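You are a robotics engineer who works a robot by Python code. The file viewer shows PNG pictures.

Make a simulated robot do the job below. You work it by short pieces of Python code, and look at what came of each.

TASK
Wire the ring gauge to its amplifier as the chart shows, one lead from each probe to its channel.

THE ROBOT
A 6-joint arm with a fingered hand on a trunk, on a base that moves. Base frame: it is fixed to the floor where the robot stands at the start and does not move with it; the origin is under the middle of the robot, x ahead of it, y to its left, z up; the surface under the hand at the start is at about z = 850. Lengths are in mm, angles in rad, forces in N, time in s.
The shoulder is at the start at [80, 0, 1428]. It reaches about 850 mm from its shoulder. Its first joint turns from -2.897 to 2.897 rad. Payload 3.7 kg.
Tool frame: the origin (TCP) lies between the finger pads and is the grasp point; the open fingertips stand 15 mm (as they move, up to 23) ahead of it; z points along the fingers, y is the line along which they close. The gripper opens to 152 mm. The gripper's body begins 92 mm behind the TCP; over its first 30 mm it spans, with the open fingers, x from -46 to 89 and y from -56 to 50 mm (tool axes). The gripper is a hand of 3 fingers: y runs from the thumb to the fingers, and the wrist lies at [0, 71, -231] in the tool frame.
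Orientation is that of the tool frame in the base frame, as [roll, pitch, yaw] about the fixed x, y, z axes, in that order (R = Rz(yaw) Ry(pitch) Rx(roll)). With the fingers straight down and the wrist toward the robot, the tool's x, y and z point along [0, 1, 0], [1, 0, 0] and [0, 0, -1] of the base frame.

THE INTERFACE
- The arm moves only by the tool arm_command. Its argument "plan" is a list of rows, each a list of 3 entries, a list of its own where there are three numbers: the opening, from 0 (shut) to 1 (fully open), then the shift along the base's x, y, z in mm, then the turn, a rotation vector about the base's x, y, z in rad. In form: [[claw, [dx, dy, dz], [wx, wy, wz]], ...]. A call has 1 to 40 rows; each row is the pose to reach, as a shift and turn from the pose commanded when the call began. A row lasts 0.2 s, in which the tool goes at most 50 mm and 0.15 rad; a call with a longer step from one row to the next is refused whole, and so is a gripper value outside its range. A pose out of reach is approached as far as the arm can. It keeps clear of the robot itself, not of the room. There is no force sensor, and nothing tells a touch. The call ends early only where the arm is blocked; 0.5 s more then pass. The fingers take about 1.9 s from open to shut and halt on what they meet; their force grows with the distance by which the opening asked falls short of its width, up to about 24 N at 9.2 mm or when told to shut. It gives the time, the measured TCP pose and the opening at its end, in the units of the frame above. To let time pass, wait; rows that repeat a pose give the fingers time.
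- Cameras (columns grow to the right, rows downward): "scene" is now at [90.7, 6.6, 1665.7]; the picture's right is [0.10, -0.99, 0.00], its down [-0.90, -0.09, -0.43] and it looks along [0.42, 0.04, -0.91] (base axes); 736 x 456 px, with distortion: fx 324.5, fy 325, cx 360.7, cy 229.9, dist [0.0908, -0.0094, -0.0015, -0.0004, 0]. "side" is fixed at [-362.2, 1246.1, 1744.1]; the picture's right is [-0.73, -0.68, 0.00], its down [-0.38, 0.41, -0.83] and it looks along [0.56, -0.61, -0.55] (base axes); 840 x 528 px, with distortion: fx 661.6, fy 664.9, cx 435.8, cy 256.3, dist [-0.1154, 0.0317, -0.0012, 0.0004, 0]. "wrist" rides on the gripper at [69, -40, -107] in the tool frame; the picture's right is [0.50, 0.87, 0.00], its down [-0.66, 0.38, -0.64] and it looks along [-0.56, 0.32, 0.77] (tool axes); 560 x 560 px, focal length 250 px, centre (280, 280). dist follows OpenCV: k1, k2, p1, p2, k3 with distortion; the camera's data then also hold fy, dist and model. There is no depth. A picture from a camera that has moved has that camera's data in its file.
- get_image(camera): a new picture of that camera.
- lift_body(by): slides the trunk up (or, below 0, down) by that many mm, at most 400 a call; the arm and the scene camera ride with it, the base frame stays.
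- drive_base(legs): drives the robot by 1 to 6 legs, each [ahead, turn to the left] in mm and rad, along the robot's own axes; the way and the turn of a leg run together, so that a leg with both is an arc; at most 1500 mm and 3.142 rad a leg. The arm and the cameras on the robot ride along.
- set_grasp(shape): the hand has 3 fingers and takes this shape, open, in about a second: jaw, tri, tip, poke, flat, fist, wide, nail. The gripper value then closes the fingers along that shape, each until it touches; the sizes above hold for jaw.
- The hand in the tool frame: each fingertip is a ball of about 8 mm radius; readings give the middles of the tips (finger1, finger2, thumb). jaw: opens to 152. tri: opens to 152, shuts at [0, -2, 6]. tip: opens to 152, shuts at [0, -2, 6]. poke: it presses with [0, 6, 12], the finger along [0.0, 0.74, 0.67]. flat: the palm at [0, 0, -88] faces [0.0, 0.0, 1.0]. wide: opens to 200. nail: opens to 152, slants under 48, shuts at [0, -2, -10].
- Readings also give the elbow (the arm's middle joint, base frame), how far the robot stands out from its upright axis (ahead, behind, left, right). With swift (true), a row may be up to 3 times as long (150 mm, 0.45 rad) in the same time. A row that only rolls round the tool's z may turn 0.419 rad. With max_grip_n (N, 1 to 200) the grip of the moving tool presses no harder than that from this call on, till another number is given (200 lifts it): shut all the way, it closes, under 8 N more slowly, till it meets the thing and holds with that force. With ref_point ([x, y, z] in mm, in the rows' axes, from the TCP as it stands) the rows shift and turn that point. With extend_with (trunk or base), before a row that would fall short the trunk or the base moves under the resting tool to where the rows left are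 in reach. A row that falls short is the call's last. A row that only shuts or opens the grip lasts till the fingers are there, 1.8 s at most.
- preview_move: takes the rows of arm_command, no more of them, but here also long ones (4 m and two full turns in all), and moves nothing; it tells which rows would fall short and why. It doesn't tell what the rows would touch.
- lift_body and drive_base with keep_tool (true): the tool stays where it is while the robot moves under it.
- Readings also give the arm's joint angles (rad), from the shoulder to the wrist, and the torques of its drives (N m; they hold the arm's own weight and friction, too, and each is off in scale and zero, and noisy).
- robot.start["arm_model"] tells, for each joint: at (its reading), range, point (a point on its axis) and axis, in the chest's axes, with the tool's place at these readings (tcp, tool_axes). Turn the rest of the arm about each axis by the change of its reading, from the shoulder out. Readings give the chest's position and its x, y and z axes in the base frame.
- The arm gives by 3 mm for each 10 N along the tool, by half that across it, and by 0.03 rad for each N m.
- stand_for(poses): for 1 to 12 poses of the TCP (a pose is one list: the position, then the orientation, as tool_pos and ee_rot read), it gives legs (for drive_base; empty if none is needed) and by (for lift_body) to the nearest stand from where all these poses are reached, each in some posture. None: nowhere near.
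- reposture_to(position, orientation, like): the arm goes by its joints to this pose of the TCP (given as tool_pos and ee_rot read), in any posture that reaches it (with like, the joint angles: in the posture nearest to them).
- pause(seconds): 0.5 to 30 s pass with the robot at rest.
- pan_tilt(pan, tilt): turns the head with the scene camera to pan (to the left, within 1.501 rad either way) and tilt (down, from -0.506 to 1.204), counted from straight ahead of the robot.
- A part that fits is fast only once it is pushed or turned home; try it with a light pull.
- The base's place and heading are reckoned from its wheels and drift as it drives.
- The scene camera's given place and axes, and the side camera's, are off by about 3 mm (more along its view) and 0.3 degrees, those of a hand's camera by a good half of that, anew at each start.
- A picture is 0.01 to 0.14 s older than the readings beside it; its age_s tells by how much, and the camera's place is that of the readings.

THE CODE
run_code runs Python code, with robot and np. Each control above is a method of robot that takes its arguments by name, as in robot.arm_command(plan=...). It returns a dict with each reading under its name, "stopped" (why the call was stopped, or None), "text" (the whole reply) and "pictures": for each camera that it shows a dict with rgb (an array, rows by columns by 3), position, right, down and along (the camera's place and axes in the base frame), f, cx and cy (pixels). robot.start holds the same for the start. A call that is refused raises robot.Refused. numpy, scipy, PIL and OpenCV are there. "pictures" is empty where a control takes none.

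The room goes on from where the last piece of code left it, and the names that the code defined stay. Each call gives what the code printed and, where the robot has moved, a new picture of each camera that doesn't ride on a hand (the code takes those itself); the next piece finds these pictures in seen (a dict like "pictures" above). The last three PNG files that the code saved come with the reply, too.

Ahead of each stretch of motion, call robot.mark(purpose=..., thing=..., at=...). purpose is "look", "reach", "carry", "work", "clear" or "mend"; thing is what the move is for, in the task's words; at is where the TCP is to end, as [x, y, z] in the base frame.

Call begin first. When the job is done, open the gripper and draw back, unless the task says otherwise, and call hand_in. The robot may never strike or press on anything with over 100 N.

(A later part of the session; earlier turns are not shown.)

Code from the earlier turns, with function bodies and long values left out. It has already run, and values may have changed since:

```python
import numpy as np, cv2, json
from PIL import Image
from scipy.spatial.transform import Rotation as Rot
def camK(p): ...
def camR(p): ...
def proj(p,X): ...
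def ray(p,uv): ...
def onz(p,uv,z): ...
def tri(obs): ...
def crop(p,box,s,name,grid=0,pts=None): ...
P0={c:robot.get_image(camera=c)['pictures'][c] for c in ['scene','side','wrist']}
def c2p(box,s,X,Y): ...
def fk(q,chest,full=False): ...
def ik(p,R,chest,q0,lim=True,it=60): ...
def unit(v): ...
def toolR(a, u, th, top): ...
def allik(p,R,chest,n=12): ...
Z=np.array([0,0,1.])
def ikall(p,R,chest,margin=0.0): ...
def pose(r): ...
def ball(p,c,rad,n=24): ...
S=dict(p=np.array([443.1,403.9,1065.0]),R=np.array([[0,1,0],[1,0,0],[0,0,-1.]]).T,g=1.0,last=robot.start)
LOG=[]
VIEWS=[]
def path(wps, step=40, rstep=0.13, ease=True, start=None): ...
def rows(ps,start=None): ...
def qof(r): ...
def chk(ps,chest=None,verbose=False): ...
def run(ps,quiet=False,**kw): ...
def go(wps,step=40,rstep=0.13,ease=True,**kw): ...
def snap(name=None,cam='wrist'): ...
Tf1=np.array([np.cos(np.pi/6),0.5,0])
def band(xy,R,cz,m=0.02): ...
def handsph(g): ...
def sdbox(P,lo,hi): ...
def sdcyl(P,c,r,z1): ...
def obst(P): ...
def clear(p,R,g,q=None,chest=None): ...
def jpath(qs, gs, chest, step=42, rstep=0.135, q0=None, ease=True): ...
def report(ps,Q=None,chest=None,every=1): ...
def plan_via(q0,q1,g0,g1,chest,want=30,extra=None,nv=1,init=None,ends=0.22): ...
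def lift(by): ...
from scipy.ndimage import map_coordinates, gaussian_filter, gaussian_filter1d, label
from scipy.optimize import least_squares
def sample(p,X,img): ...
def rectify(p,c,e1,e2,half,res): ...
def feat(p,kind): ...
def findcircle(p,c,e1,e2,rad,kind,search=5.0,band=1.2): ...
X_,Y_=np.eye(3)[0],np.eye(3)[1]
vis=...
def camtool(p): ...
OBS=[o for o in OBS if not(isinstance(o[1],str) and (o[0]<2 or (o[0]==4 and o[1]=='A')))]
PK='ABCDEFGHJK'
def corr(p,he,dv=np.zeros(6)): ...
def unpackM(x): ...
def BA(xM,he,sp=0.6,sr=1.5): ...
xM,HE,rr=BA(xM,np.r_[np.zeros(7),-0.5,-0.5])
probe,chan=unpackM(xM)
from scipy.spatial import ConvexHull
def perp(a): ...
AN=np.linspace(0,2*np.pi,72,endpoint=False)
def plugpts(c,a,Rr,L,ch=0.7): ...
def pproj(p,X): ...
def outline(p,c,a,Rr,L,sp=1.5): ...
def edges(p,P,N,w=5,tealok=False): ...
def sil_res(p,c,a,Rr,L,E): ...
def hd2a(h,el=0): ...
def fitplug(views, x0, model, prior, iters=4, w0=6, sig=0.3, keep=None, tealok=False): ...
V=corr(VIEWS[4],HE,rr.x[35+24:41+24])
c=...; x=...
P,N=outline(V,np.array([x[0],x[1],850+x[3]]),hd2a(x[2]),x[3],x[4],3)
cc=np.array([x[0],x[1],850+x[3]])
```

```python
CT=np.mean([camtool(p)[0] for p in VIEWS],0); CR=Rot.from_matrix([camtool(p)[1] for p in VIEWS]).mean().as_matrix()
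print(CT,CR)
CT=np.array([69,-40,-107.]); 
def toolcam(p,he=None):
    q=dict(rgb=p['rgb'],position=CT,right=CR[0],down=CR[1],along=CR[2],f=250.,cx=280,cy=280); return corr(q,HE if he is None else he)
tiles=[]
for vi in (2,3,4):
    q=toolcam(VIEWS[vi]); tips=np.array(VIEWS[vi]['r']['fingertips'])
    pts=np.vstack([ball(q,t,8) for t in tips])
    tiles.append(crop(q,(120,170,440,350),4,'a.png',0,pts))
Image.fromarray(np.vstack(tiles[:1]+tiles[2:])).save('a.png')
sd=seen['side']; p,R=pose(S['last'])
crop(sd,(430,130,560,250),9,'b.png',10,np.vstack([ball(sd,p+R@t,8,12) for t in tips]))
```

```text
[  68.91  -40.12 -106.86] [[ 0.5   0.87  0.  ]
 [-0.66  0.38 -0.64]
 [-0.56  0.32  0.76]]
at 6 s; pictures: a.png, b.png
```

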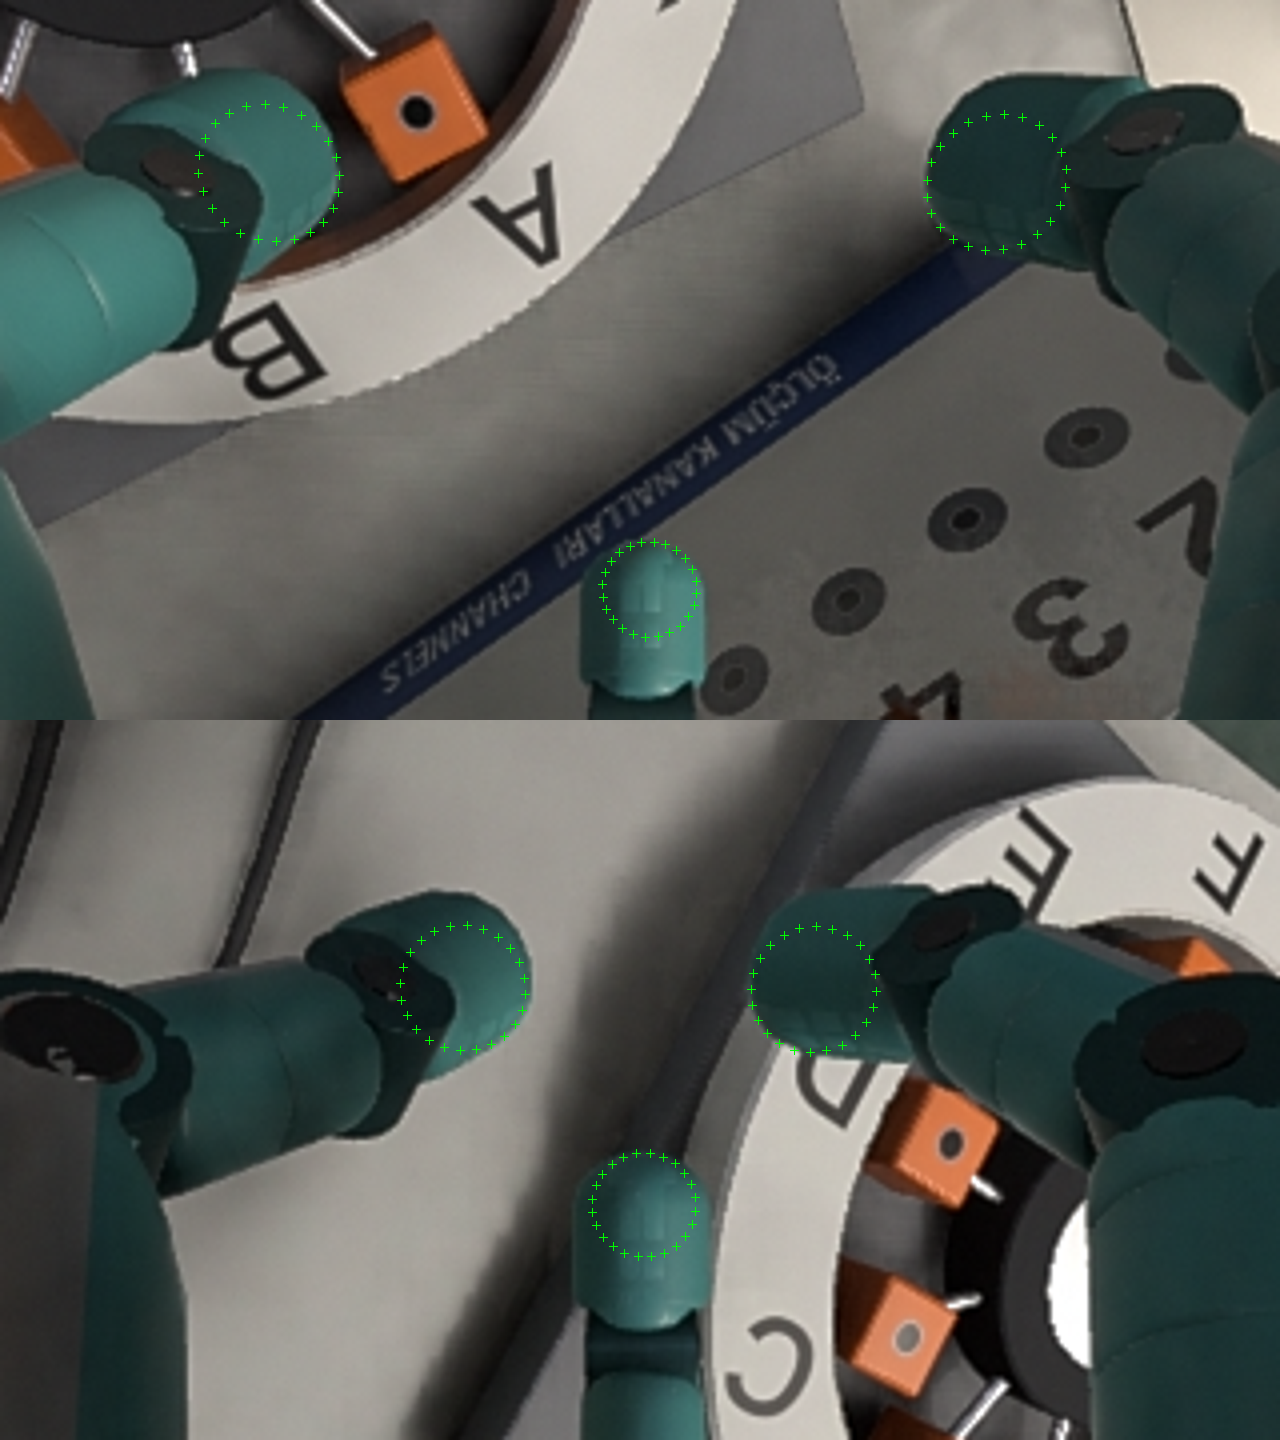

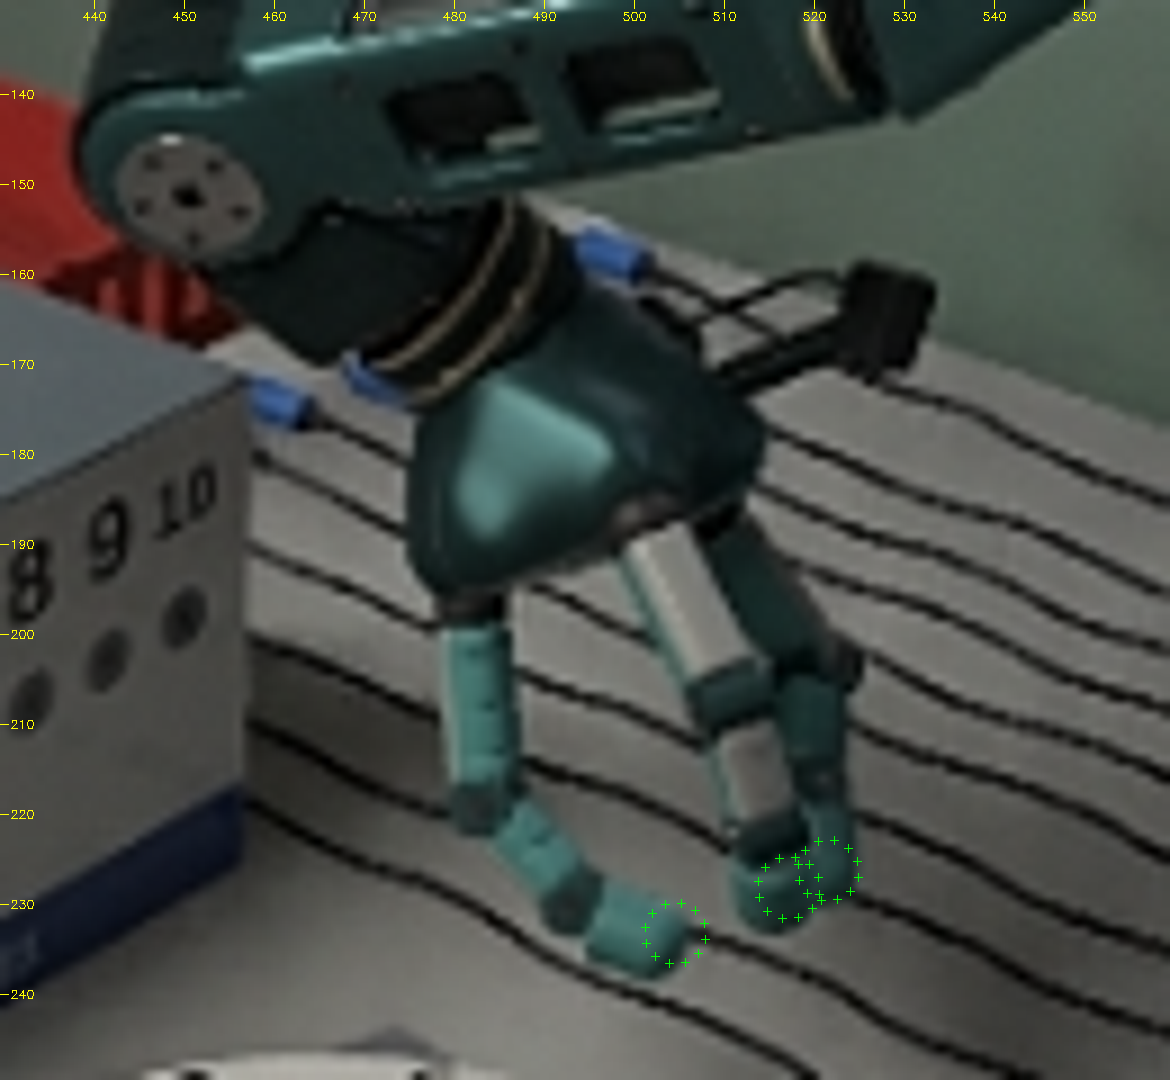

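```python
# fit small offsets of my arm model to the readings
for r in [robot.start]+LOG:
    p,R=pose(r); pf,Rf=fk(qof(r),np.array([0,0,r['chest position'][2]])); print(p-pf,Rot.from_matrix(R@Rf.T).as_rotvec()*1000,r['chest position'])
PIN=-9.5*Tf1+np.array([0,0,5.0])
PR,PL,PINL=6.6,26.0,9.0
def chest(): return np.array([0,0,S['last']['chest position'][2]])
c1=np.array([296.3,99.1,856.6]); a1=hd2a(np.radians(177.9))
for th in (33,35,37):
    Rg=toolR(a1,Z,th,'f1'); pin=c1-a1*8.5; pin[2]=861
    print(th,band(pin[:2],Rg,1460.3,0.0))
    for dz in (0,18):
        print('  ',dz,ikall(pin+[0,0,dz]-Rg@PIN,Rg,chest()))
Rg=toolR(a1,Z,35,'f1'); pin=c1-a1*8.5; pin[2]=861
pre=pin+[6,0,19]-Rg@PIN
qpre=ikall(pre,Rg,chest())[0]
ps,Q=jpath([qpre],[0.18],chest(),step=30,rstep=0.12); report(ps,Q,chest())
print(robot.preview_move(plan=rows(ps+[(pin-Rg@PIN,Rg,0.18)]))['text'])
```

```text
[0.77 0.56 0.52] [ 3.51  0.22 -0.93] [-0.8, 0.7, 1426.8]
[0.71 0.54 0.15] [2.3  0.54 0.03] [1.5, -0.4, 1460.5]
[ 0.08  0.86 -0.76] [ 0.71 -3.74  0.55] [1.1, -0.5, 1461.0]
[ 1.   -0.37  1.01] [0.72 2.01 1.47] [-0.4, -0.6, 1460.3]
[-0.41 -0.13  1.35] [ 0.59 -0.09 -0.06] [-0.5, -0.3, 1460.3]
33 (870, 895)
   0 []
   18 [array([-0.37,  0.54,  0.6 , -0.35, -1.88, -1.98])]
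35 (855, 890)
   0 [array([-0.37,  0.56,  0.51, -0.35, -1.78, -1.93])]
   18 [array([-0.37,  0.49,  0.73, -0.36, -1.92, -1.98])]
37 (845, 890)
   0 [array([-0.38,  0.49,  0.66, -0.36, -1.84, -1.94])]
   18 [array([-0.38,  0.44,  0.83, -0.38, -1.95, -1.98])]
0 [393. 146. 936.] z [-0.64  0.12 -0.76] g0.23 [('gauge', 30), ('table', 57)] [-0.39  0.79  0.42 -0.35 -1.99 -1.47]
1 [375. 138. 924.] z [-0.69  0.11 -0.72] g0.22 [('gauge', 33), ('table', 45)] [-0.38  0.73  0.48 -0.35 -1.97 -1.58]
2 [356. 128. 913.] z [-0.73  0.1  -0.68] g0.21 [('table', 35), ('gauge', 42)] [-0.38  0.67  0.54 -0.36 -1.95 -1.7 ]
3 [337. 117. 903.] z [-0.77  0.07 -0.63] g0.20 [('table', 26), ('gauge', 48)] [-0.37  0.6   0.6  -0.36 -1.93 -1.81]
4 [318. 105. 894.] z [-0.8   0.05 -0.59] g0.19 [('table', 19), ('gauge', 57)] [-0.37  0.54  0.66 -0.36 -1.91 -1.93]
5 [309.  99. 891.] z [-0.82  0.03 -0.57] g0.18 [('table', 16), ('gauge', 61)] [-0.37  0.51  0.68 -0.37 -1.9  -1.98]
every row is in reach
fingertips at the last pose, as now bent (base frame): [[284.0, 100.0, 889.0], [306.0, 121.0, 858.0], [305.0, 76.0, 858.0]]
at 6 s; pictures: scene, side
```

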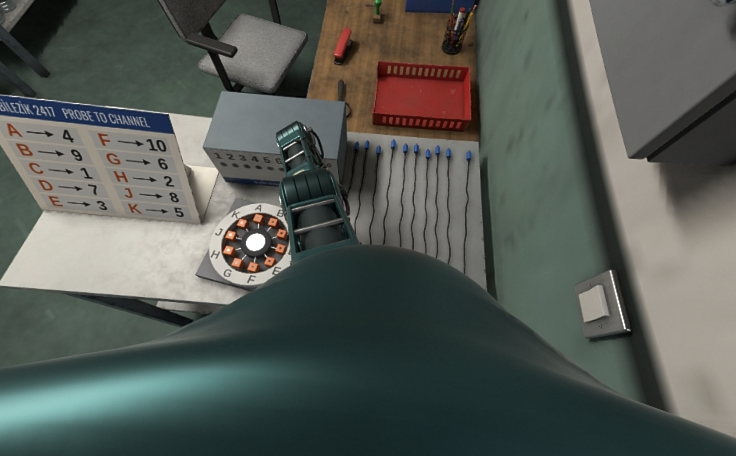

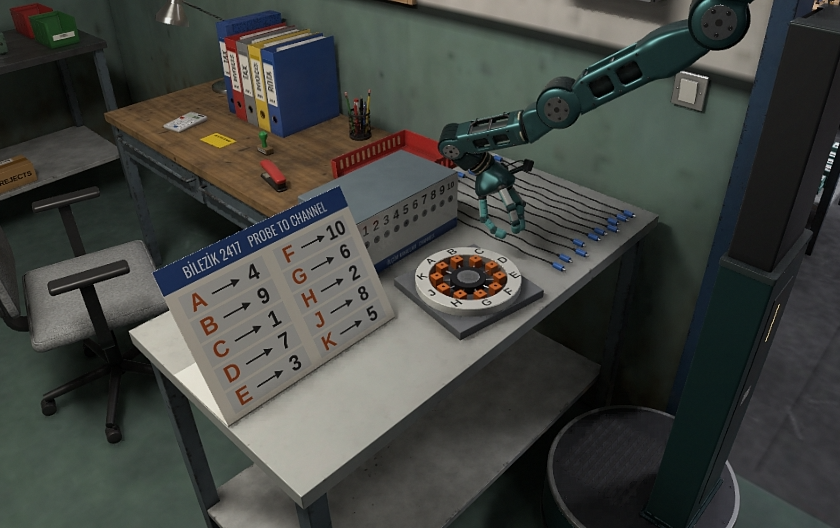

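```python
r=run(ps); print(r['fingertips'],r['joint torques'])
p=snap('a.png'); V5=corr(p,HE)
x,Es,info=fitplug([V,V5],[296.3,99.1,856.6,np.radians(177.9),6.7,26.3],lambda x:(x[:3],hd2a(x[3]),x[4],x[5]),lambda x:np.zeros(1)); print(x,np.degrees(x[3]),info)
x,Es,info=fitplug([V5],[296.3,99.1,856.6,np.radians(177.9),6.7],lambda x:(x[:3],hd2a(x[3]),x[4],26.),lambda x:np.zeros(1)); print(x,np.degrees(x[3]),info)
crop(V5,(180,150,380,350),5,'b.png',20,Es[0])
```

```text
t 7.3 tcp [309.5  99.7 890.8] err [0.04 0.78 0.23] rot mrad [ 2.36  4.19 -1.07] gap 27.2 q [-0.37  0.52  0.67 -0.36 -1.9  -1.98] chest 1460.3 stopped None
[[16.4, 10.1, 5.8], [-17.2, 9.8, 5.3], [1.2, -20.7, 5.8]] [-0.43, 9.58, 1.2, 4.19, -0.41, -0.53, 0.21]
[296.23  99.09 857.01   3.1    6.8   26.3 ] 177.86718560085296 {'n': 109, 'mad': 0.09599220523790564, 'sd': array([0.11, 0.03, 0.12, 0.  , 0.03, 0.18])}
[296.22  98.31 857.73   3.11   7.12] 177.90748308956367 {'n': 40, 'mad': 0.06653899646508421, 'sd': array([0.88, 0.67, 1.5 , 0.01, 0.3 ])}
at 7 s; pictures: scene, side, a.png, b.png
```

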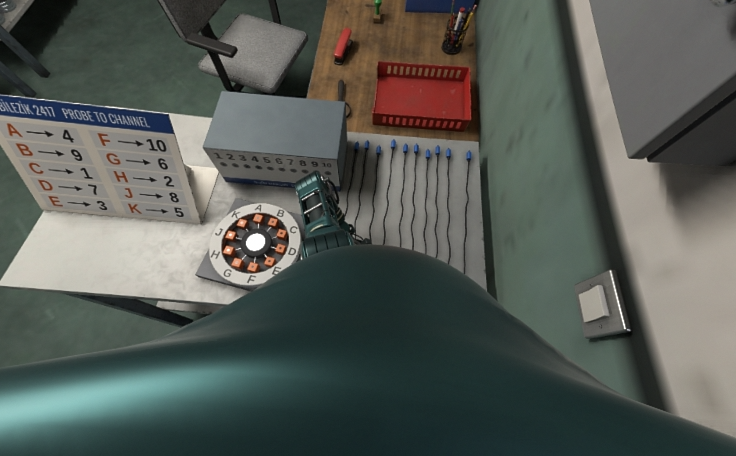

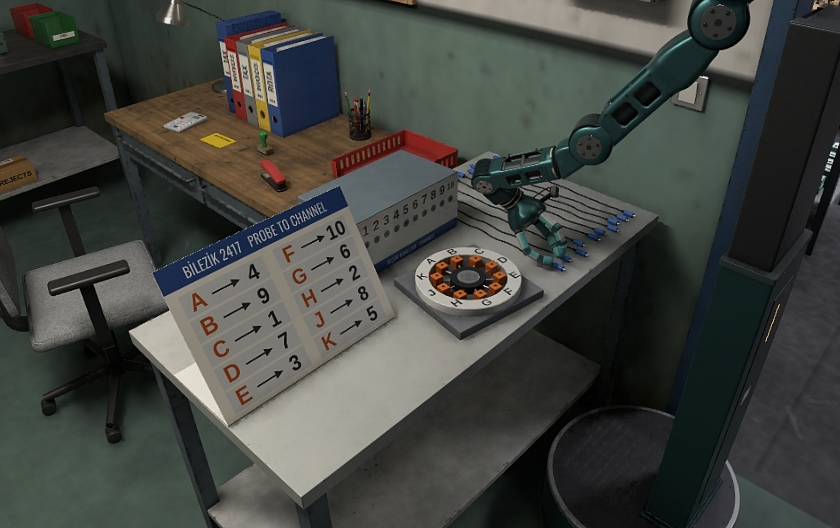

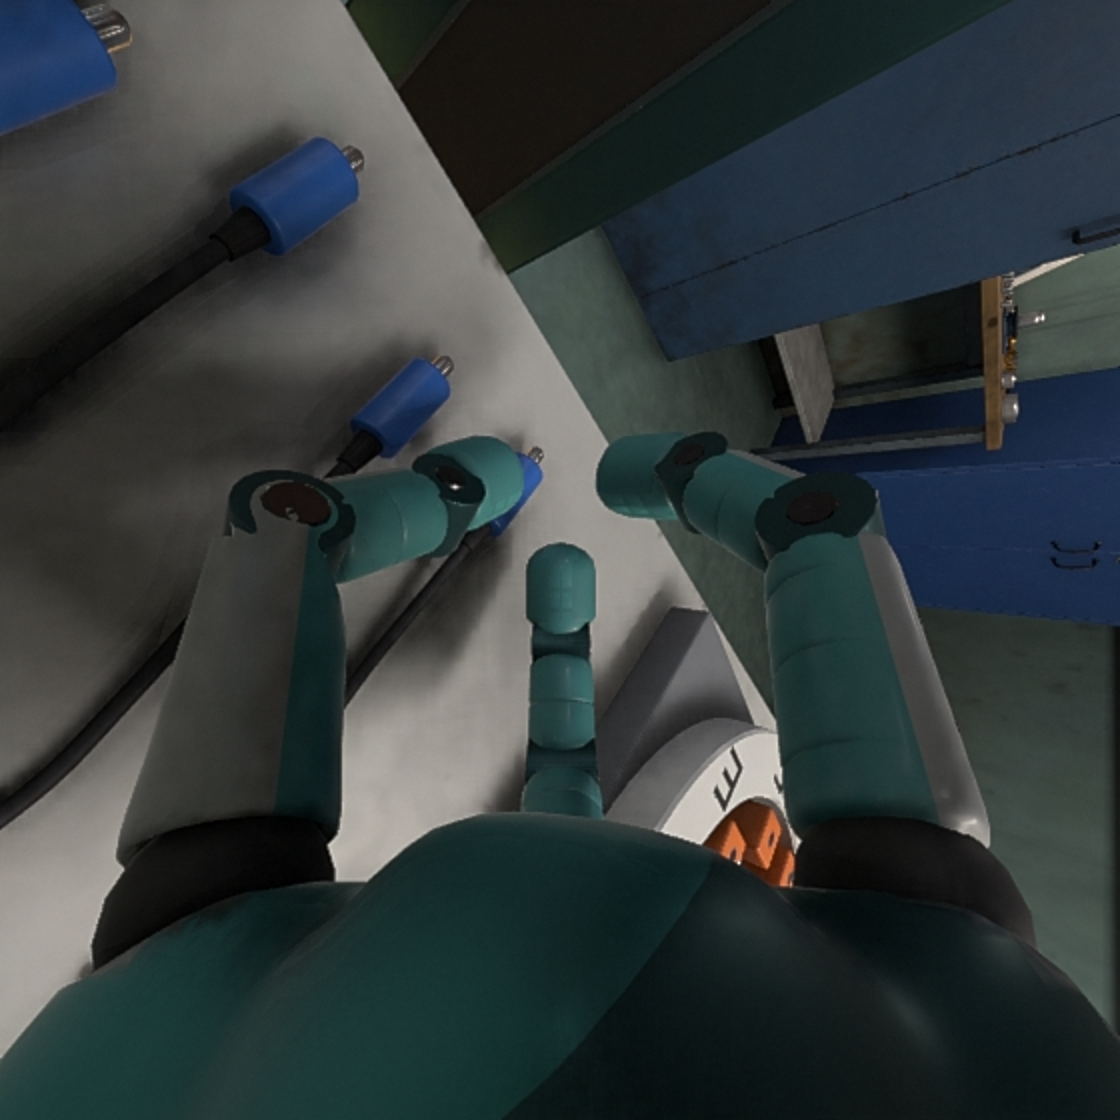

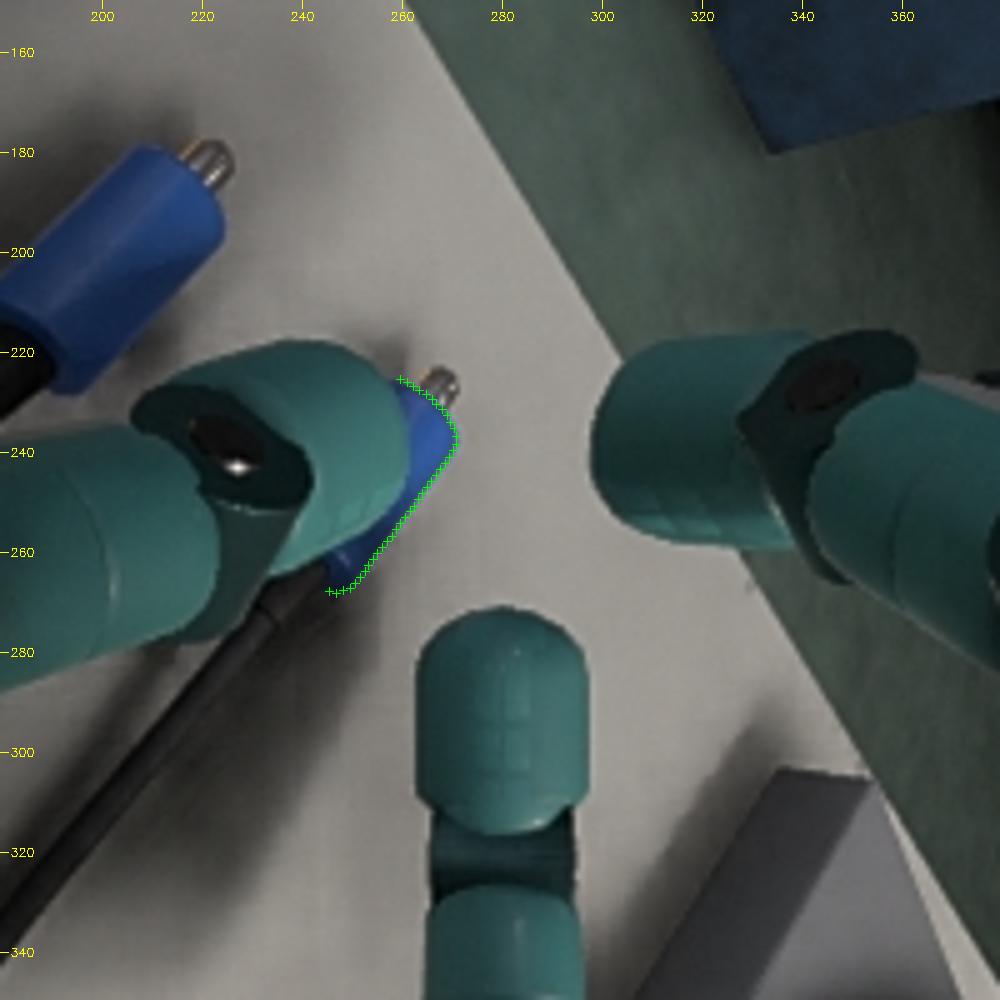

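```python
PR,PL=6.8,26.3
c1=np.array([296.2,99.1,857.0]); pin=c1-a1*8.3; pin[2]=862.7
r=go([(pin+[1,0,5]-Rg@PIN,Rg,0.18),(pin-Rg@PIN,Rg,0.18)],step=9,ease=False); print(r['fingertips'],r['joint torques'])
p=snap(); V6=corr(p,HE)
x,Es,info=fitplug([V6],[296.2,99.1,np.radians(177.9)],lambda x:(np.r_[x[:2],857.0],hd2a(x[2]),PR,PL),lambda x:np.zeros(1)); print(x,np.degrees(x[2]),info)
crop(V6,(200,170,360,330),6,'b.png',20,Es[0])
```

```text
t 8.3 tcp [301.7 100.4 875.1] err [-1.44  1.55  1.75] rot mrad [ 0.87  2.66 -1.91] gap 27.3 q [-0.37  0.54  0.55 -0.35 -1.81 -1.94] chest 1460.2 stopped None
[[17.8, 10.4, 6.3], [-18.8, 11.3, 5.9], [0.3, -22.3, 6.0]] [0.24, 9.01, 0.7, 3.71, -0.31, -0.54, 0.18]
[296.34  98.17   3.11] 178.24115447336112 {'n': 44, 'mad': 0.10628443353510164, 'sd': array([0.07, 0.06, 0.01])}
at 8 s; pictures: scene, side, b.png
```

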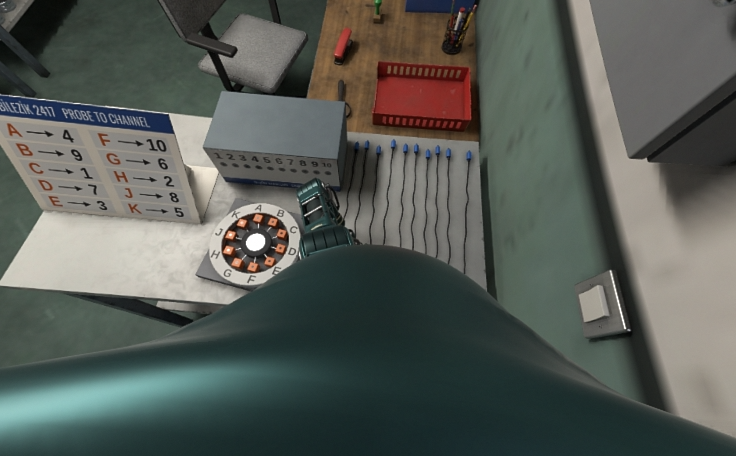

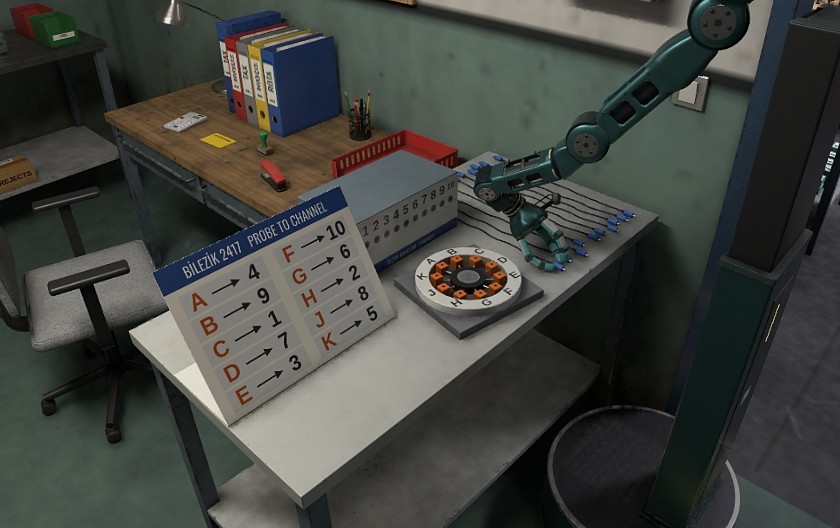

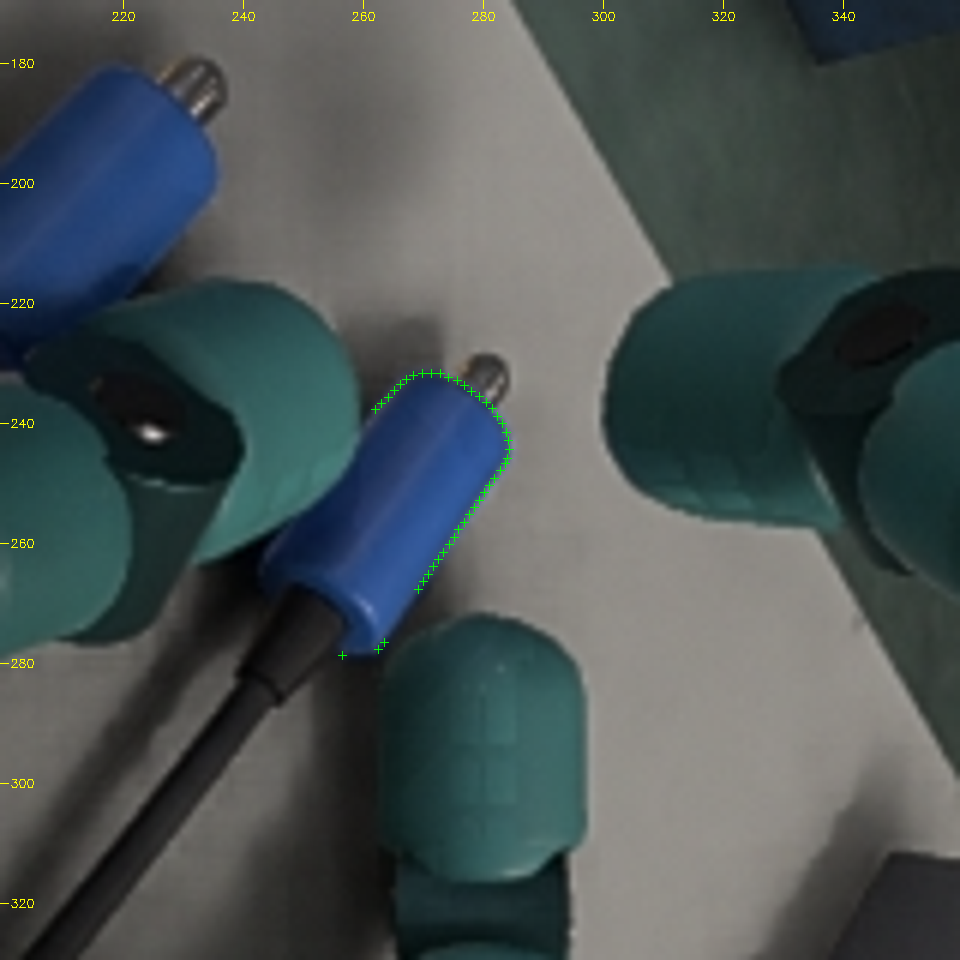

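```python
def toolfromcam(q):
    tc=toolcam(q); Rw=camR(q).T@camR(tc); return q['position']-Rw@tc['position'],Rw
tp,tR=toolfromcam(V6); print('cam-derived tcp err',tp-S['p'],Rot.from_matrix(tR@S['R'].T).as_rotvec()*1000)
tp5,tR5=toolfromcam(V5); print(tp5-ps[-1][0])
# hand frame H: a (plug axis at 35 deg), s, u
def Hframe(th): 
    R=toolR(X_,Z,th,'f1'); return R.T   # columns: a,s,u in tool axes
H=Hframe(35)
def inhand_model(x,H=H): return (PIN+H@x[:3],H@hd2a(x[3],x[4]),PR,PL)
tc=toolcam(VIEWS[-1])
x,Es,info=fitplug([tc],[8,0,-6,0,0],inhand_model,lambda x:np.array([x[4]/0.005])); print(x,info)
# other plugs as landmarks
pl={1:np.array([296.2,99.1,np.radians(177.9)])}
for k,c in [(2,(304.0,58.2)),(3,(288,10))]:
    x,Es,info=fitplug([V,V5] if k==2 else [V5],[c[0],c[1],np.pi],lambda x:(np.r_[x[:2],857.0],hd2a(x[2]),PR,PL),lambda x:np.zeros(1),w0=10); print(k,x,np.degrees(x[2]),info); pl[k]=x
    x,Es,info=fitplug([V6],x,lambda x:(np.r_[x[:2],857.0],hd2a(x[2]),PR,PL),lambda x:np.zeros(1)); print(k,x,np.degrees(x[2]),info)
```

```text
cam-derived tcp err [-1.1   0.26  0.17] [ 1.58  5.5  -4.52]
[-0.27  0.9   0.7 ]
[ 6.89  1.2  -5.9   0.01  0.  ] {'n': 44, 'mad': 0.09128883800870825, 'sd': array([0.54, 0.46, 0.66, 0.01, 0.  ])}
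2 [303.48  58.24   3.13] 179.11163403053777 {'n': 171, 'mad': 0.14518283287884515, 'sd': array([0.06, 0.02, 0.  ])}
2 [303.87  57.89   3.12] 178.99511634064928 {'n': 71, 'mad': 0.13338800274621576, 'sd': array([0.05, 0.02, 0.  ])}
3 [287.62  10.41   3.14] 180.03052638220097 {'n': 105, 'mad': 0.11992801901483574, 'sd': array([0.04, 0.01, 0.  ])}
3 [288.24  10.62   3.14] 180.0270595739893 {'n': 121, 'mad': 0.10301676084696965, 'sd': array([0.03, 0.01, 0.  ])}
at 8 s; pictures: none, as the robot has not moved
```

```python
s1=np.cross(Z,a1); pg=S['p']-a1*1.2+s1*0.6+[0,0,-1.7]
r=run([(pg,Rg,0.12),(pg,Rg,0.0)]); print(r['fingertips'],r['joint torques'])
p=snap(); tc=toolcam(p)
x,Es,info=fitplug([tc],[8,0,-4,0,0],inhand_model,lambda x:np.array([x[4]/0.3])); print(x,info)
crop(tc,(200,170,360,330),6,'b.png',20,Es[0])
```

```text
t 9.5 tcp [305.1  98.  872.1] err [ 0.78 -0.2   0.45] rot mrad [ 0.87  2.66 -1.91] gap 6.7 q [-0.37  0.57  0.5  -0.35 -1.78 -1.93] chest 1460.2 stopped None
[[5.7, 2.6, 6.2], [-12.3, 6.9, 6.9], [0.3, -15.2, 7.7]] [-0.92, 8.73, 0.73, 3.79, -0.35, -0.46, 0.19]
[ 24.17  -9.13 -19.97   0.2    0.12] {'n': 18, 'mad': 0.08246314264978595, 'sd': array([0.94, 0.66, 1.18, 0.06, 0.06])}
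at 10 s; pictures: scene, side, b.png
```

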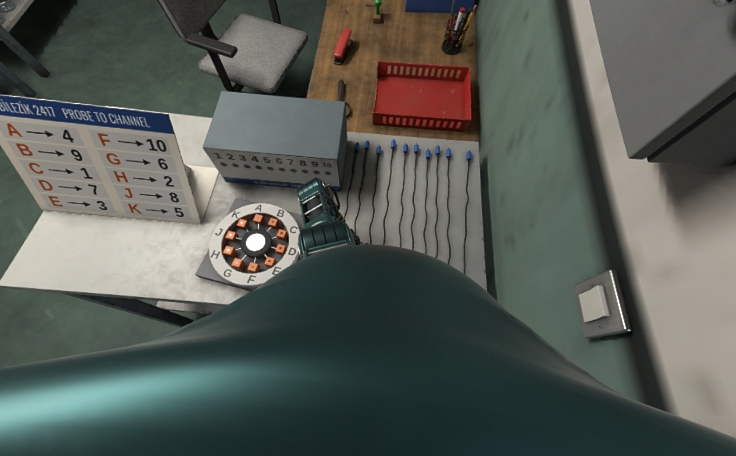

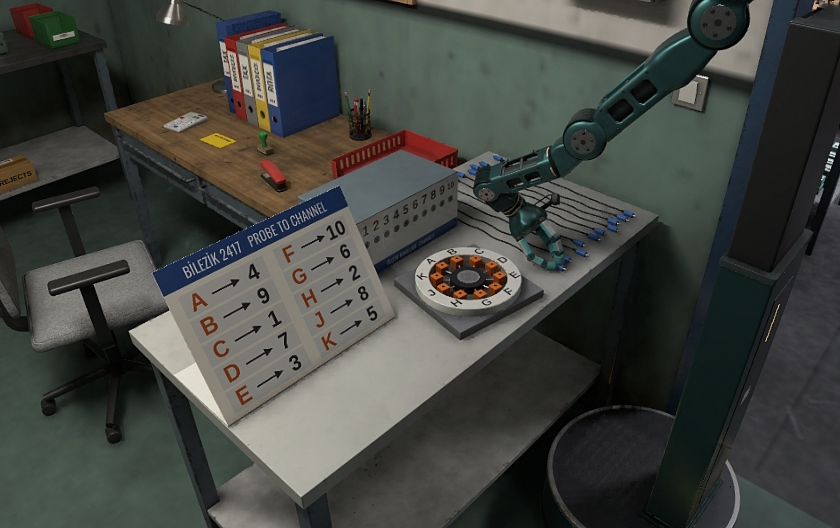

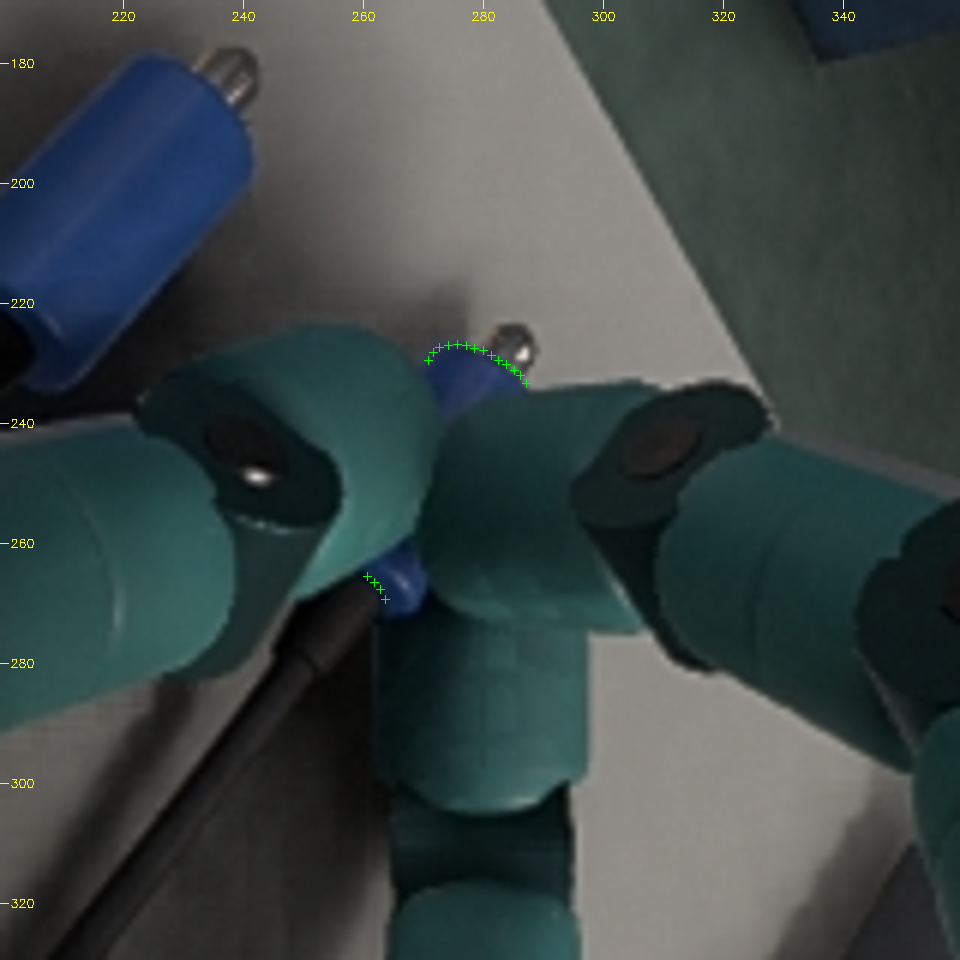

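```python
ch=np.array([0,0,1478.])
rng=np.random.default_rng(1); cand=[]
for i in range(40000):
    q=np.array([rng.uniform(-1.4,0.2),rng.uniform(-0.5,0.8),rng.uniform(0.4,2.3),rng.uniform(-1.4,0.8),rng.uniform(-1.95,-0.5),rng.uniform(-2.8,-0.8)])
    p,R=fk(q,ch); pp=p+R@PIN; a=R@H[:,0]
    if not(80<pp[1]<210) or pp[2]<930 or pp[0]<120: continue
    d=pp-np.array([557,110,857]); h=d[2]; 
    L=np.linalg.norm(d)*(1+0.07*np.sin(2*np.arctan2(h,-d[0]))**2)
    if L>455: cand.append((np.abs(q-np.array([-0.4,0.3,1.0,-0.4,-1.5,-1.9])).dot([1,1,.7,.5,.5,.3]),L,q,pp,a))
cand.sort(key=lambda c:c[0])
for c in cand[:15]: print(round(c[0],2),round(c[1]),c[2],c[3],c[4])
```

```text
1.13 472 [-0.29  0.76  1.66 -0.36 -1.44 -1.74] [ 710.17  194.88 1281.25] [ 0.05  0.46 -0.89]
1.21 498 [-0.3   0.8   1.51 -0.51 -1.27 -1.61] [ 754.1   183.6  1287.45] [ 0.19  0.42 -0.89]
1.24 487 [-0.29  0.76  1.35 -0.42 -1.15 -1.13] [ 778.57  201.69 1253.55] [ 0.26  0.73 -0.64]
1.27 477 [-0.43  0.49  1.98 -0.7  -1.12 -1.81] [ 662.8   193.94 1308.01] [ 0.42  0.22 -0.88]
1.29 464 [-0.22  0.53  2.05 -0.53 -1.35 -1.85] [ 666.88   96.83 1300.87] [ 0.31  0.28 -0.91]
1.33 511 [-0.39  0.79  1.36 -0.81 -1.16 -1.21] [ 776.19  199.9  1283.84] [ 0.39  0.43 -0.81]
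1.33 490 [-0.39  0.74  1.71 -0.76 -1.57 -1.34] [ 710.1   157.2  1306.55] [ 0.34  0.46 -0.82]
1.35 475 [-0.18  0.69  1.34 -0.41 -0.89 -1.25] [ 792.3   146.92 1239.17] [ 0.32  0.67 -0.67]
1.36 539 [-0.31  0.54  2.16 -0.42 -1.42 -1.36] [ 645.91  173.27 1380.92] [ 0.4   0.72 -0.57]
1.36 481 [-0.42  0.74  1.48 -0.97 -1.46 -1.04] [ 742.12  144.87 1280.55] [ 0.49  0.37 -0.79]
1.37 500 [-0.42  0.71  1.58 -0.91 -1.28 -1.32] [ 738.7   171.9  1300.92] [ 0.43  0.32 -0.84]
1.38 486 [-0.26  0.61  2.14 -0.55 -1.55 -1.99] [ 642.73  101.02 1330.82] [ 0.26  0.24 -0.94]
1.38 498 [-0.29  0.62  1.69 -0.73 -0.93 -1.83] [ 742.9   136.68 1300.13] [ 0.44  0.07 -0.89]
1.39 528 [-0.32  0.74  1.65 -0.47 -0.97 -2.26] [ 742.57  187.83 1327.29] [ 0.37 -0.04 -0.93]
1.39 511 [-0.32  0.62  2.14 -0.4  -1.34 -2.29] [ 642.29  163.83 1353.82] [ 0.33  0.08 -0.94]
at 10 s; pictures: none, as the robot has not moved
```

```python
cand=[]
for i in range(60000):
    q=np.array([rng.uniform(-1.7,0.2),rng.uniform(-0.6,0.8),rng.uniform(0.4,2.4),rng.uniform(-1.4,1.2),rng.uniform(-1.97,-0.5),rng.uniform(-2.9,-0.5)])
    p,R=fk(q,ch); pp=p+R@PIN; a=R@H[:,0]
    if not(80<pp[1]<280) or pp[2]<900 or not 60<pp[0]<380: continue
    d=pp-np.array([557,120,857]); h=d[2]; 
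    L=np.linalg.norm(d)*(1+0.07*np.sin(2*np.arctan2(h,-d[0]))**2)
    if L>455: cand.append((np.abs(q-np.array([-0.4,0.3,1.0,-0.4,-1.5,-1.9])).dot([1,1,.7,.5,.5,.3])+max(pp[1]-150,0)/100,L,q,pp,a))
cand.sort(key=lambda c:c[0])
for c in cand[:20]: print(round(c[0],2),round(c[1]),c[2],c[3],c[4])
print(onz(P0['side'],[(650,510),(700,528)],130),onz(P0['side'],[(638,490)],130))
```

```text
1.17 471 [-0.51  0.25  0.62  0.18 -1.95 -2.65] [ 95.6  103.99 932.09] [-0.68 -0.46  0.57]
1.19 460 [-0.77  0.25  0.83  0.11 -1.95 -2.33] [102.61 153.7  906.23] [-0.79 -0.47  0.4 ]
1.21 474 [-0.35 -0.04  1.19  0.25 -1.94 -2.35] [ 86.67 127.52 900.94] [-0.92 -0.13  0.36]
1.26 498 [-0.42  0.12  0.79  0.39 -1.97 -2.84] [ 69.95 105.24 939.33] [-0.7  -0.54  0.46]
1.29 486 [-0.42  0.27  0.41  0.49 -1.71 -2.75] [ 78.33 151.96 916.9 ] [-0.79 -0.36  0.5 ]
1.57 478 [-0.55 -0.04  1.32  0.35 -1.88 -2.84] [ 83.99 119.47 910.07] [-0.74 -0.67  0.05]
1.61 480 [-0.53 -0.03  1.3   0.39 -1.95 -2.24] [ 87.1  172.92 921.99] [-0.93 -0.21  0.3 ]
1.64 500 [-0.35 -0.11  1.18  0.53 -1.89 -2.09] [ 65.9  183.86 913.35] [-0.86  0.15  0.48]
1.73 476 [-0.31 -0.14  1.47  0.46 -1.94 -2.41] [ 93.12 157.33 936.28] [-0.97 -0.15  0.21]
1.79 497 [-0.32 -0.09  1.02  0.65 -1.82 -1.97] [ 72.21 209.51 908.74] [-0.75  0.32  0.58]
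1.85 501 [-0.71 -0.15  1.58  0.21 -1.96 -2.35] [ 61.66 129.33 916.01] [-0.86 -0.49  0.11]
1.85 507 [-0.81  0.32  0.57  0.45 -1.86 -2.63] [ 64.73 178.61 941.01] [-0.62 -0.63  0.47]
1.89 500 [-0.16 -0.12  1.04  0.7  -1.78 -2.5 ] [ 68.16 183.41 923.47] [-0.89  0.06  0.46]
1.98 488 [-0.83  0.15  1.08  0.52 -1.76 -2.85] [ 80.5  197.42 915.45] [-0.6  -0.8  -0.04]
1.99 493 [-0.42  0.08  0.75  0.8  -1.66 -2.53] [ 80.65 220.73 918.  ] [-0.89 -0.1   0.45]
1.99 486 [-0.34 -0.04  0.96  0.69 -1.92 -1.68] [ 87.36 223.97 913.27] [-0.59  0.5   0.63]
1.99 457 [-1.33  0.47  0.54 -0.21 -1.85 -2.63] [108.19 158.7  920.3 ] [-0.12 -0.91  0.39]
2.0 460 [-0.83 -0.04  1.6   0.12 -1.93 -2.32] [105.71 170.61 914.62] [-0.82 -0.57 -0.06]
2.03 465 [-1.28  0.38  0.89 -0.12 -1.96 -2.65] [107.01 190.07 931.51] [-0.19 -0.95  0.24]
2.04 461 [-1.54  0.46  0.44 -0.41 -1.86 -2.42] [101.1  133.42 912.5 ] [-0.07 -0.89  0.45]
[[ -47.91    5.43  130.  ]
 [-184.46  -33.76  130.  ]] [[ 12.65 -33.24 130.  ]]
at 10 s; pictures: none, as the robot has not moved
```

```python
VV=[corr(VIEWS[i],HE,rr.x[35+6*i:41+6*i]) for i in range(5)]
GC=np.mean(list(probe.values()),0)[:2]
# heights of hub and ring by plane sweep
def sweep(views,ptsfun,zs):
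    out=[]
    for z in zs:
        A=[sample(v,ptsfun(z),v['rgb'].astype(float).mean(2)) for v in views]; A=[(a-np.nanmean(a))/np.nanstd(a) for a in A]
        out.append(np.nanmean(A[0]*A[1]))
    return zs[int(np.argmax(out))],max(out)
g=np.arange(-11,11,0.5); GX,GY=np.meshgrid(g,g)
for k in 'JK':
    c=GC+(probe[k][:2]-GC)*102/70
    print('ring',k,sweep([VV[2],VV[3]],lambda z:np.stack([GX+c[0],GY+c[1],GX*0+z],-1),np.arange(880,910,0.5)))
print('hub',sweep([VV[2],VV[3]],lambda z:np.stack([GX*2.6+GC[0],GY*2.6+GC[1],GX*0+z],-1),np.arange(880,910,0.5)))
Image.fromarray(rectify(VV[0],np.r_[GC,895],X_,-Y_,140,0.3)).save('a.png')
ch=chest()
def pinchq(q,ch): p,R=fk(q,ch); return p+R@PIN
def hv(d): return np.array([np.cos(np.radians(d)),np.sin(np.radians(d)),0])
RB=toolR(-Z,hv(195),35,'f1'); pB=probe['B']+[0,0,32+18]-RB@PIN
qB=ikall(pB,RB,ch)[0]; print(qB)
q1=ikall(S['p']+[-12,0,20],Rg,ch)[0]
q2=np.array([-0.42,0.17,0.90,0.17,-1.94,-2.35]); q15=np.array([-0.40,0.36,0.78,-0.13,-1.94,-2.15]); q3=np.array([-0.65,0.12,1.4,-0.35,-1.6,-1.75])
ps,Q=jpath([q1,q15,q2],[0,0,0],ch,step=30); report(ps,Q,ch); print([pinchq(q,ch) for q in (q1,q15,q2,q3)])
print(robot.preview_move(plan=rows(ps))['text'])
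```

```text
ring J (np.float64(893.5), np.float64(0.9899271606263756))
ring K (np.float64(893.5), np.float64(0.9865550755106296))
hub (np.float64(891.0), np.float64(0.9632313198953173))
[-0.98  0.17  1.48 -1.1  -1.44 -1.13]
0 [311. 101. 879.] z [-0.8   0.04 -0.59] g0.00 [('table', 10), ('gauge', 57)] [-0.37  0.54  0.61 -0.36 -1.84 -1.93]
1 [307. 103. 893.] z [-0.8   0.04 -0.6 ] g0.00 [('table', 23), ('gauge', 59)] [-0.38  0.46  0.81 -0.37 -1.95 -1.97]
2 [279.  98. 889.] z [-0.84  0.03 -0.54] g0.00 [('table', 19), ('gauge', 64)] [-0.38  0.41  0.83 -0.34 -1.97 -2.02]
3 [254. 107. 886.] z [-0.89  0.06 -0.45] g0.00 [('table', 16), ('gauge', 57)] [-0.39  0.39  0.8  -0.25 -1.95 -2.08]
4 [230. 116. 886.] z [-0.93  0.09 -0.37] g0.00 [('table', 17), ('gauge', 53)] [-0.4   0.37  0.78 -0.16 -1.94 -2.13]
5 [203. 123. 888.] z [-0.95  0.12 -0.27] g0.00 [('table', 17), ('gauge', 56)] [-0.4   0.33  0.79 -0.06 -1.94 -2.19]
6 [174. 127. 889.] z [-0.97  0.14 -0.19] g0.00 [('table', 12), ('gauge', 58)] [-0.41  0.27  0.82  0.03 -1.94 -2.26]
7 [144. 129. 892.] z [-0.98  0.15 -0.11] g0.00 [('table', 5), ('gauge', 61)] [-0.42  0.2   0.87  0.13 -1.94 -2.32]
8 [131. 129. 893.] z [-0.98  0.16 -0.07] g0.00 [('table', 3), ('gauge', 62)] [-0.42  0.17  0.9   0.17 -1.94 -2.35]
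[array([293.69,  98.23, 880.92]), array([221.13, 121.04, 876.1 ]), array([127.56, 134.93, 884.78]), array([318.93, 193.57, 831.6 ])]
every row is in reach
fingertips at the last pose, as now bent (base frame): [[129.0, 128.0, 893.0], [126.0, 143.0, 893.0], [125.0, 124.0, 881.0]]
at 10 s; pictures: scene, side, a.png
```

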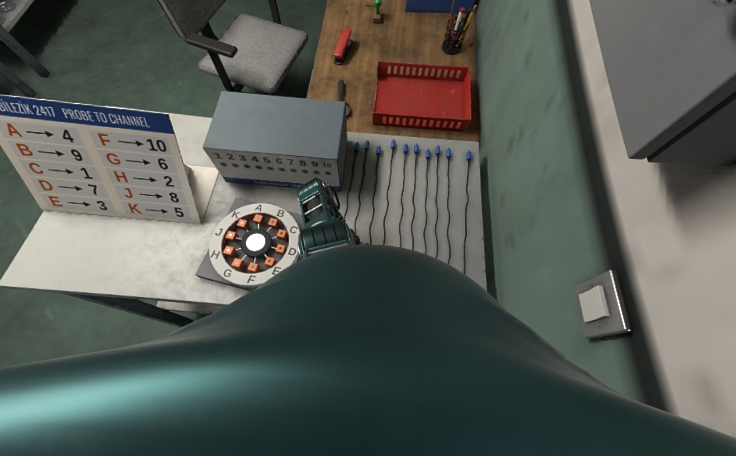

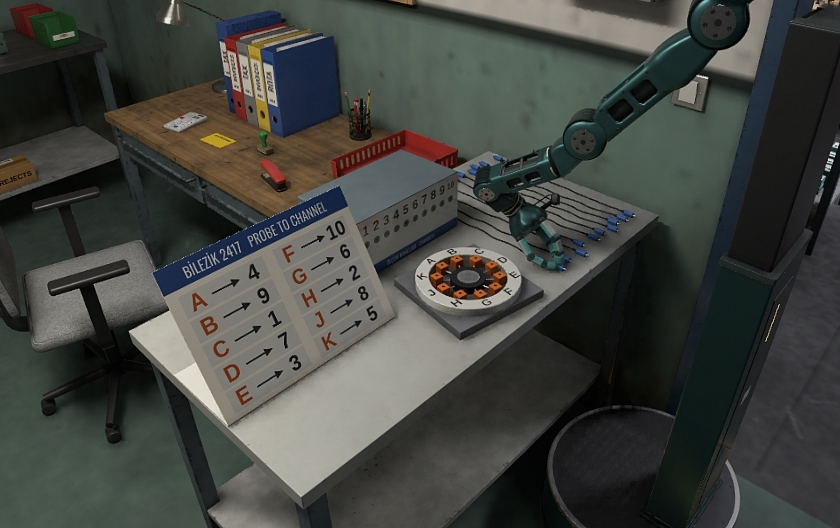

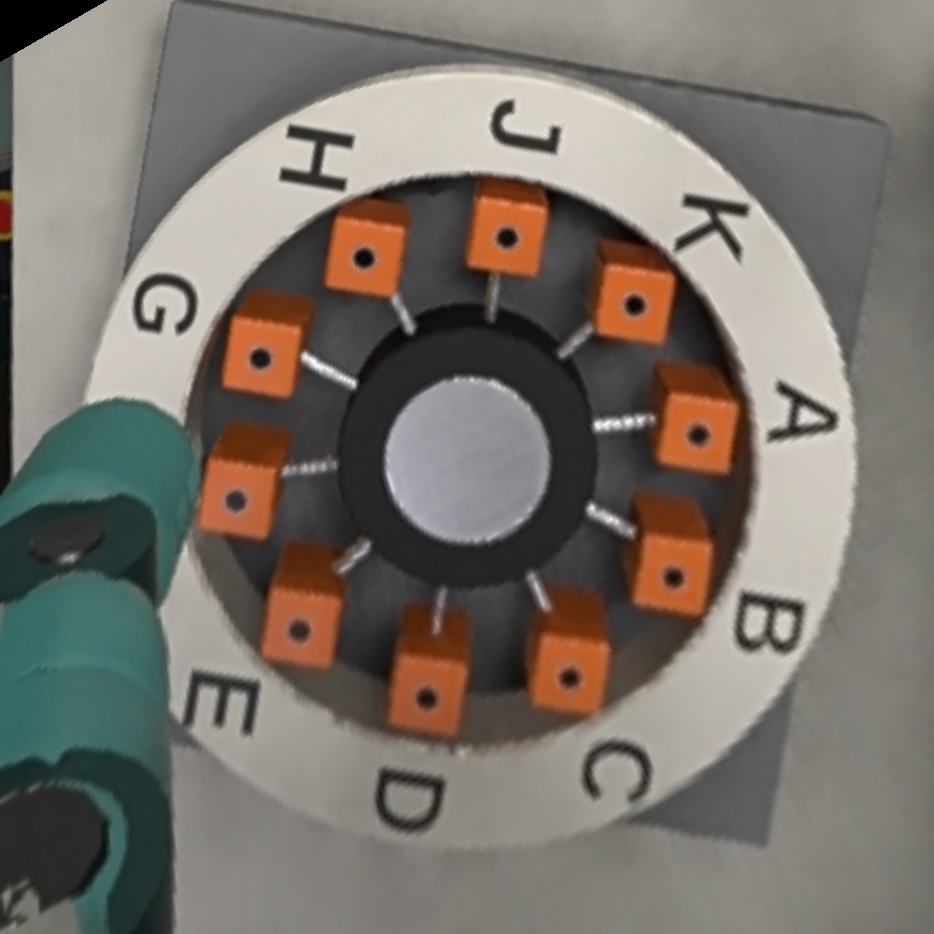

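```python
robot.mark(purpose='carry',thing='near plug of lead 1 to probe B',at=[float(v) for v in pB-[0,0,27]])
r=lift(17); print(r['fingertips'],r['finger_gap'])
p=snap(); crop(p,(200,170,360,330),6,'b.png',20)
```

```text
lift 10.5 [304.0, 98.6, 889.5] err [-0.32  0.4   1.35] [-0.3, 0.2, 1476.7] None
[[2.4, 1.7, 5.3], [-10.0, 5.8, 8.2], [-0.7, -10.6, 7.9]] 0.0
at 11 s; pictures: scene, side, b.png
```

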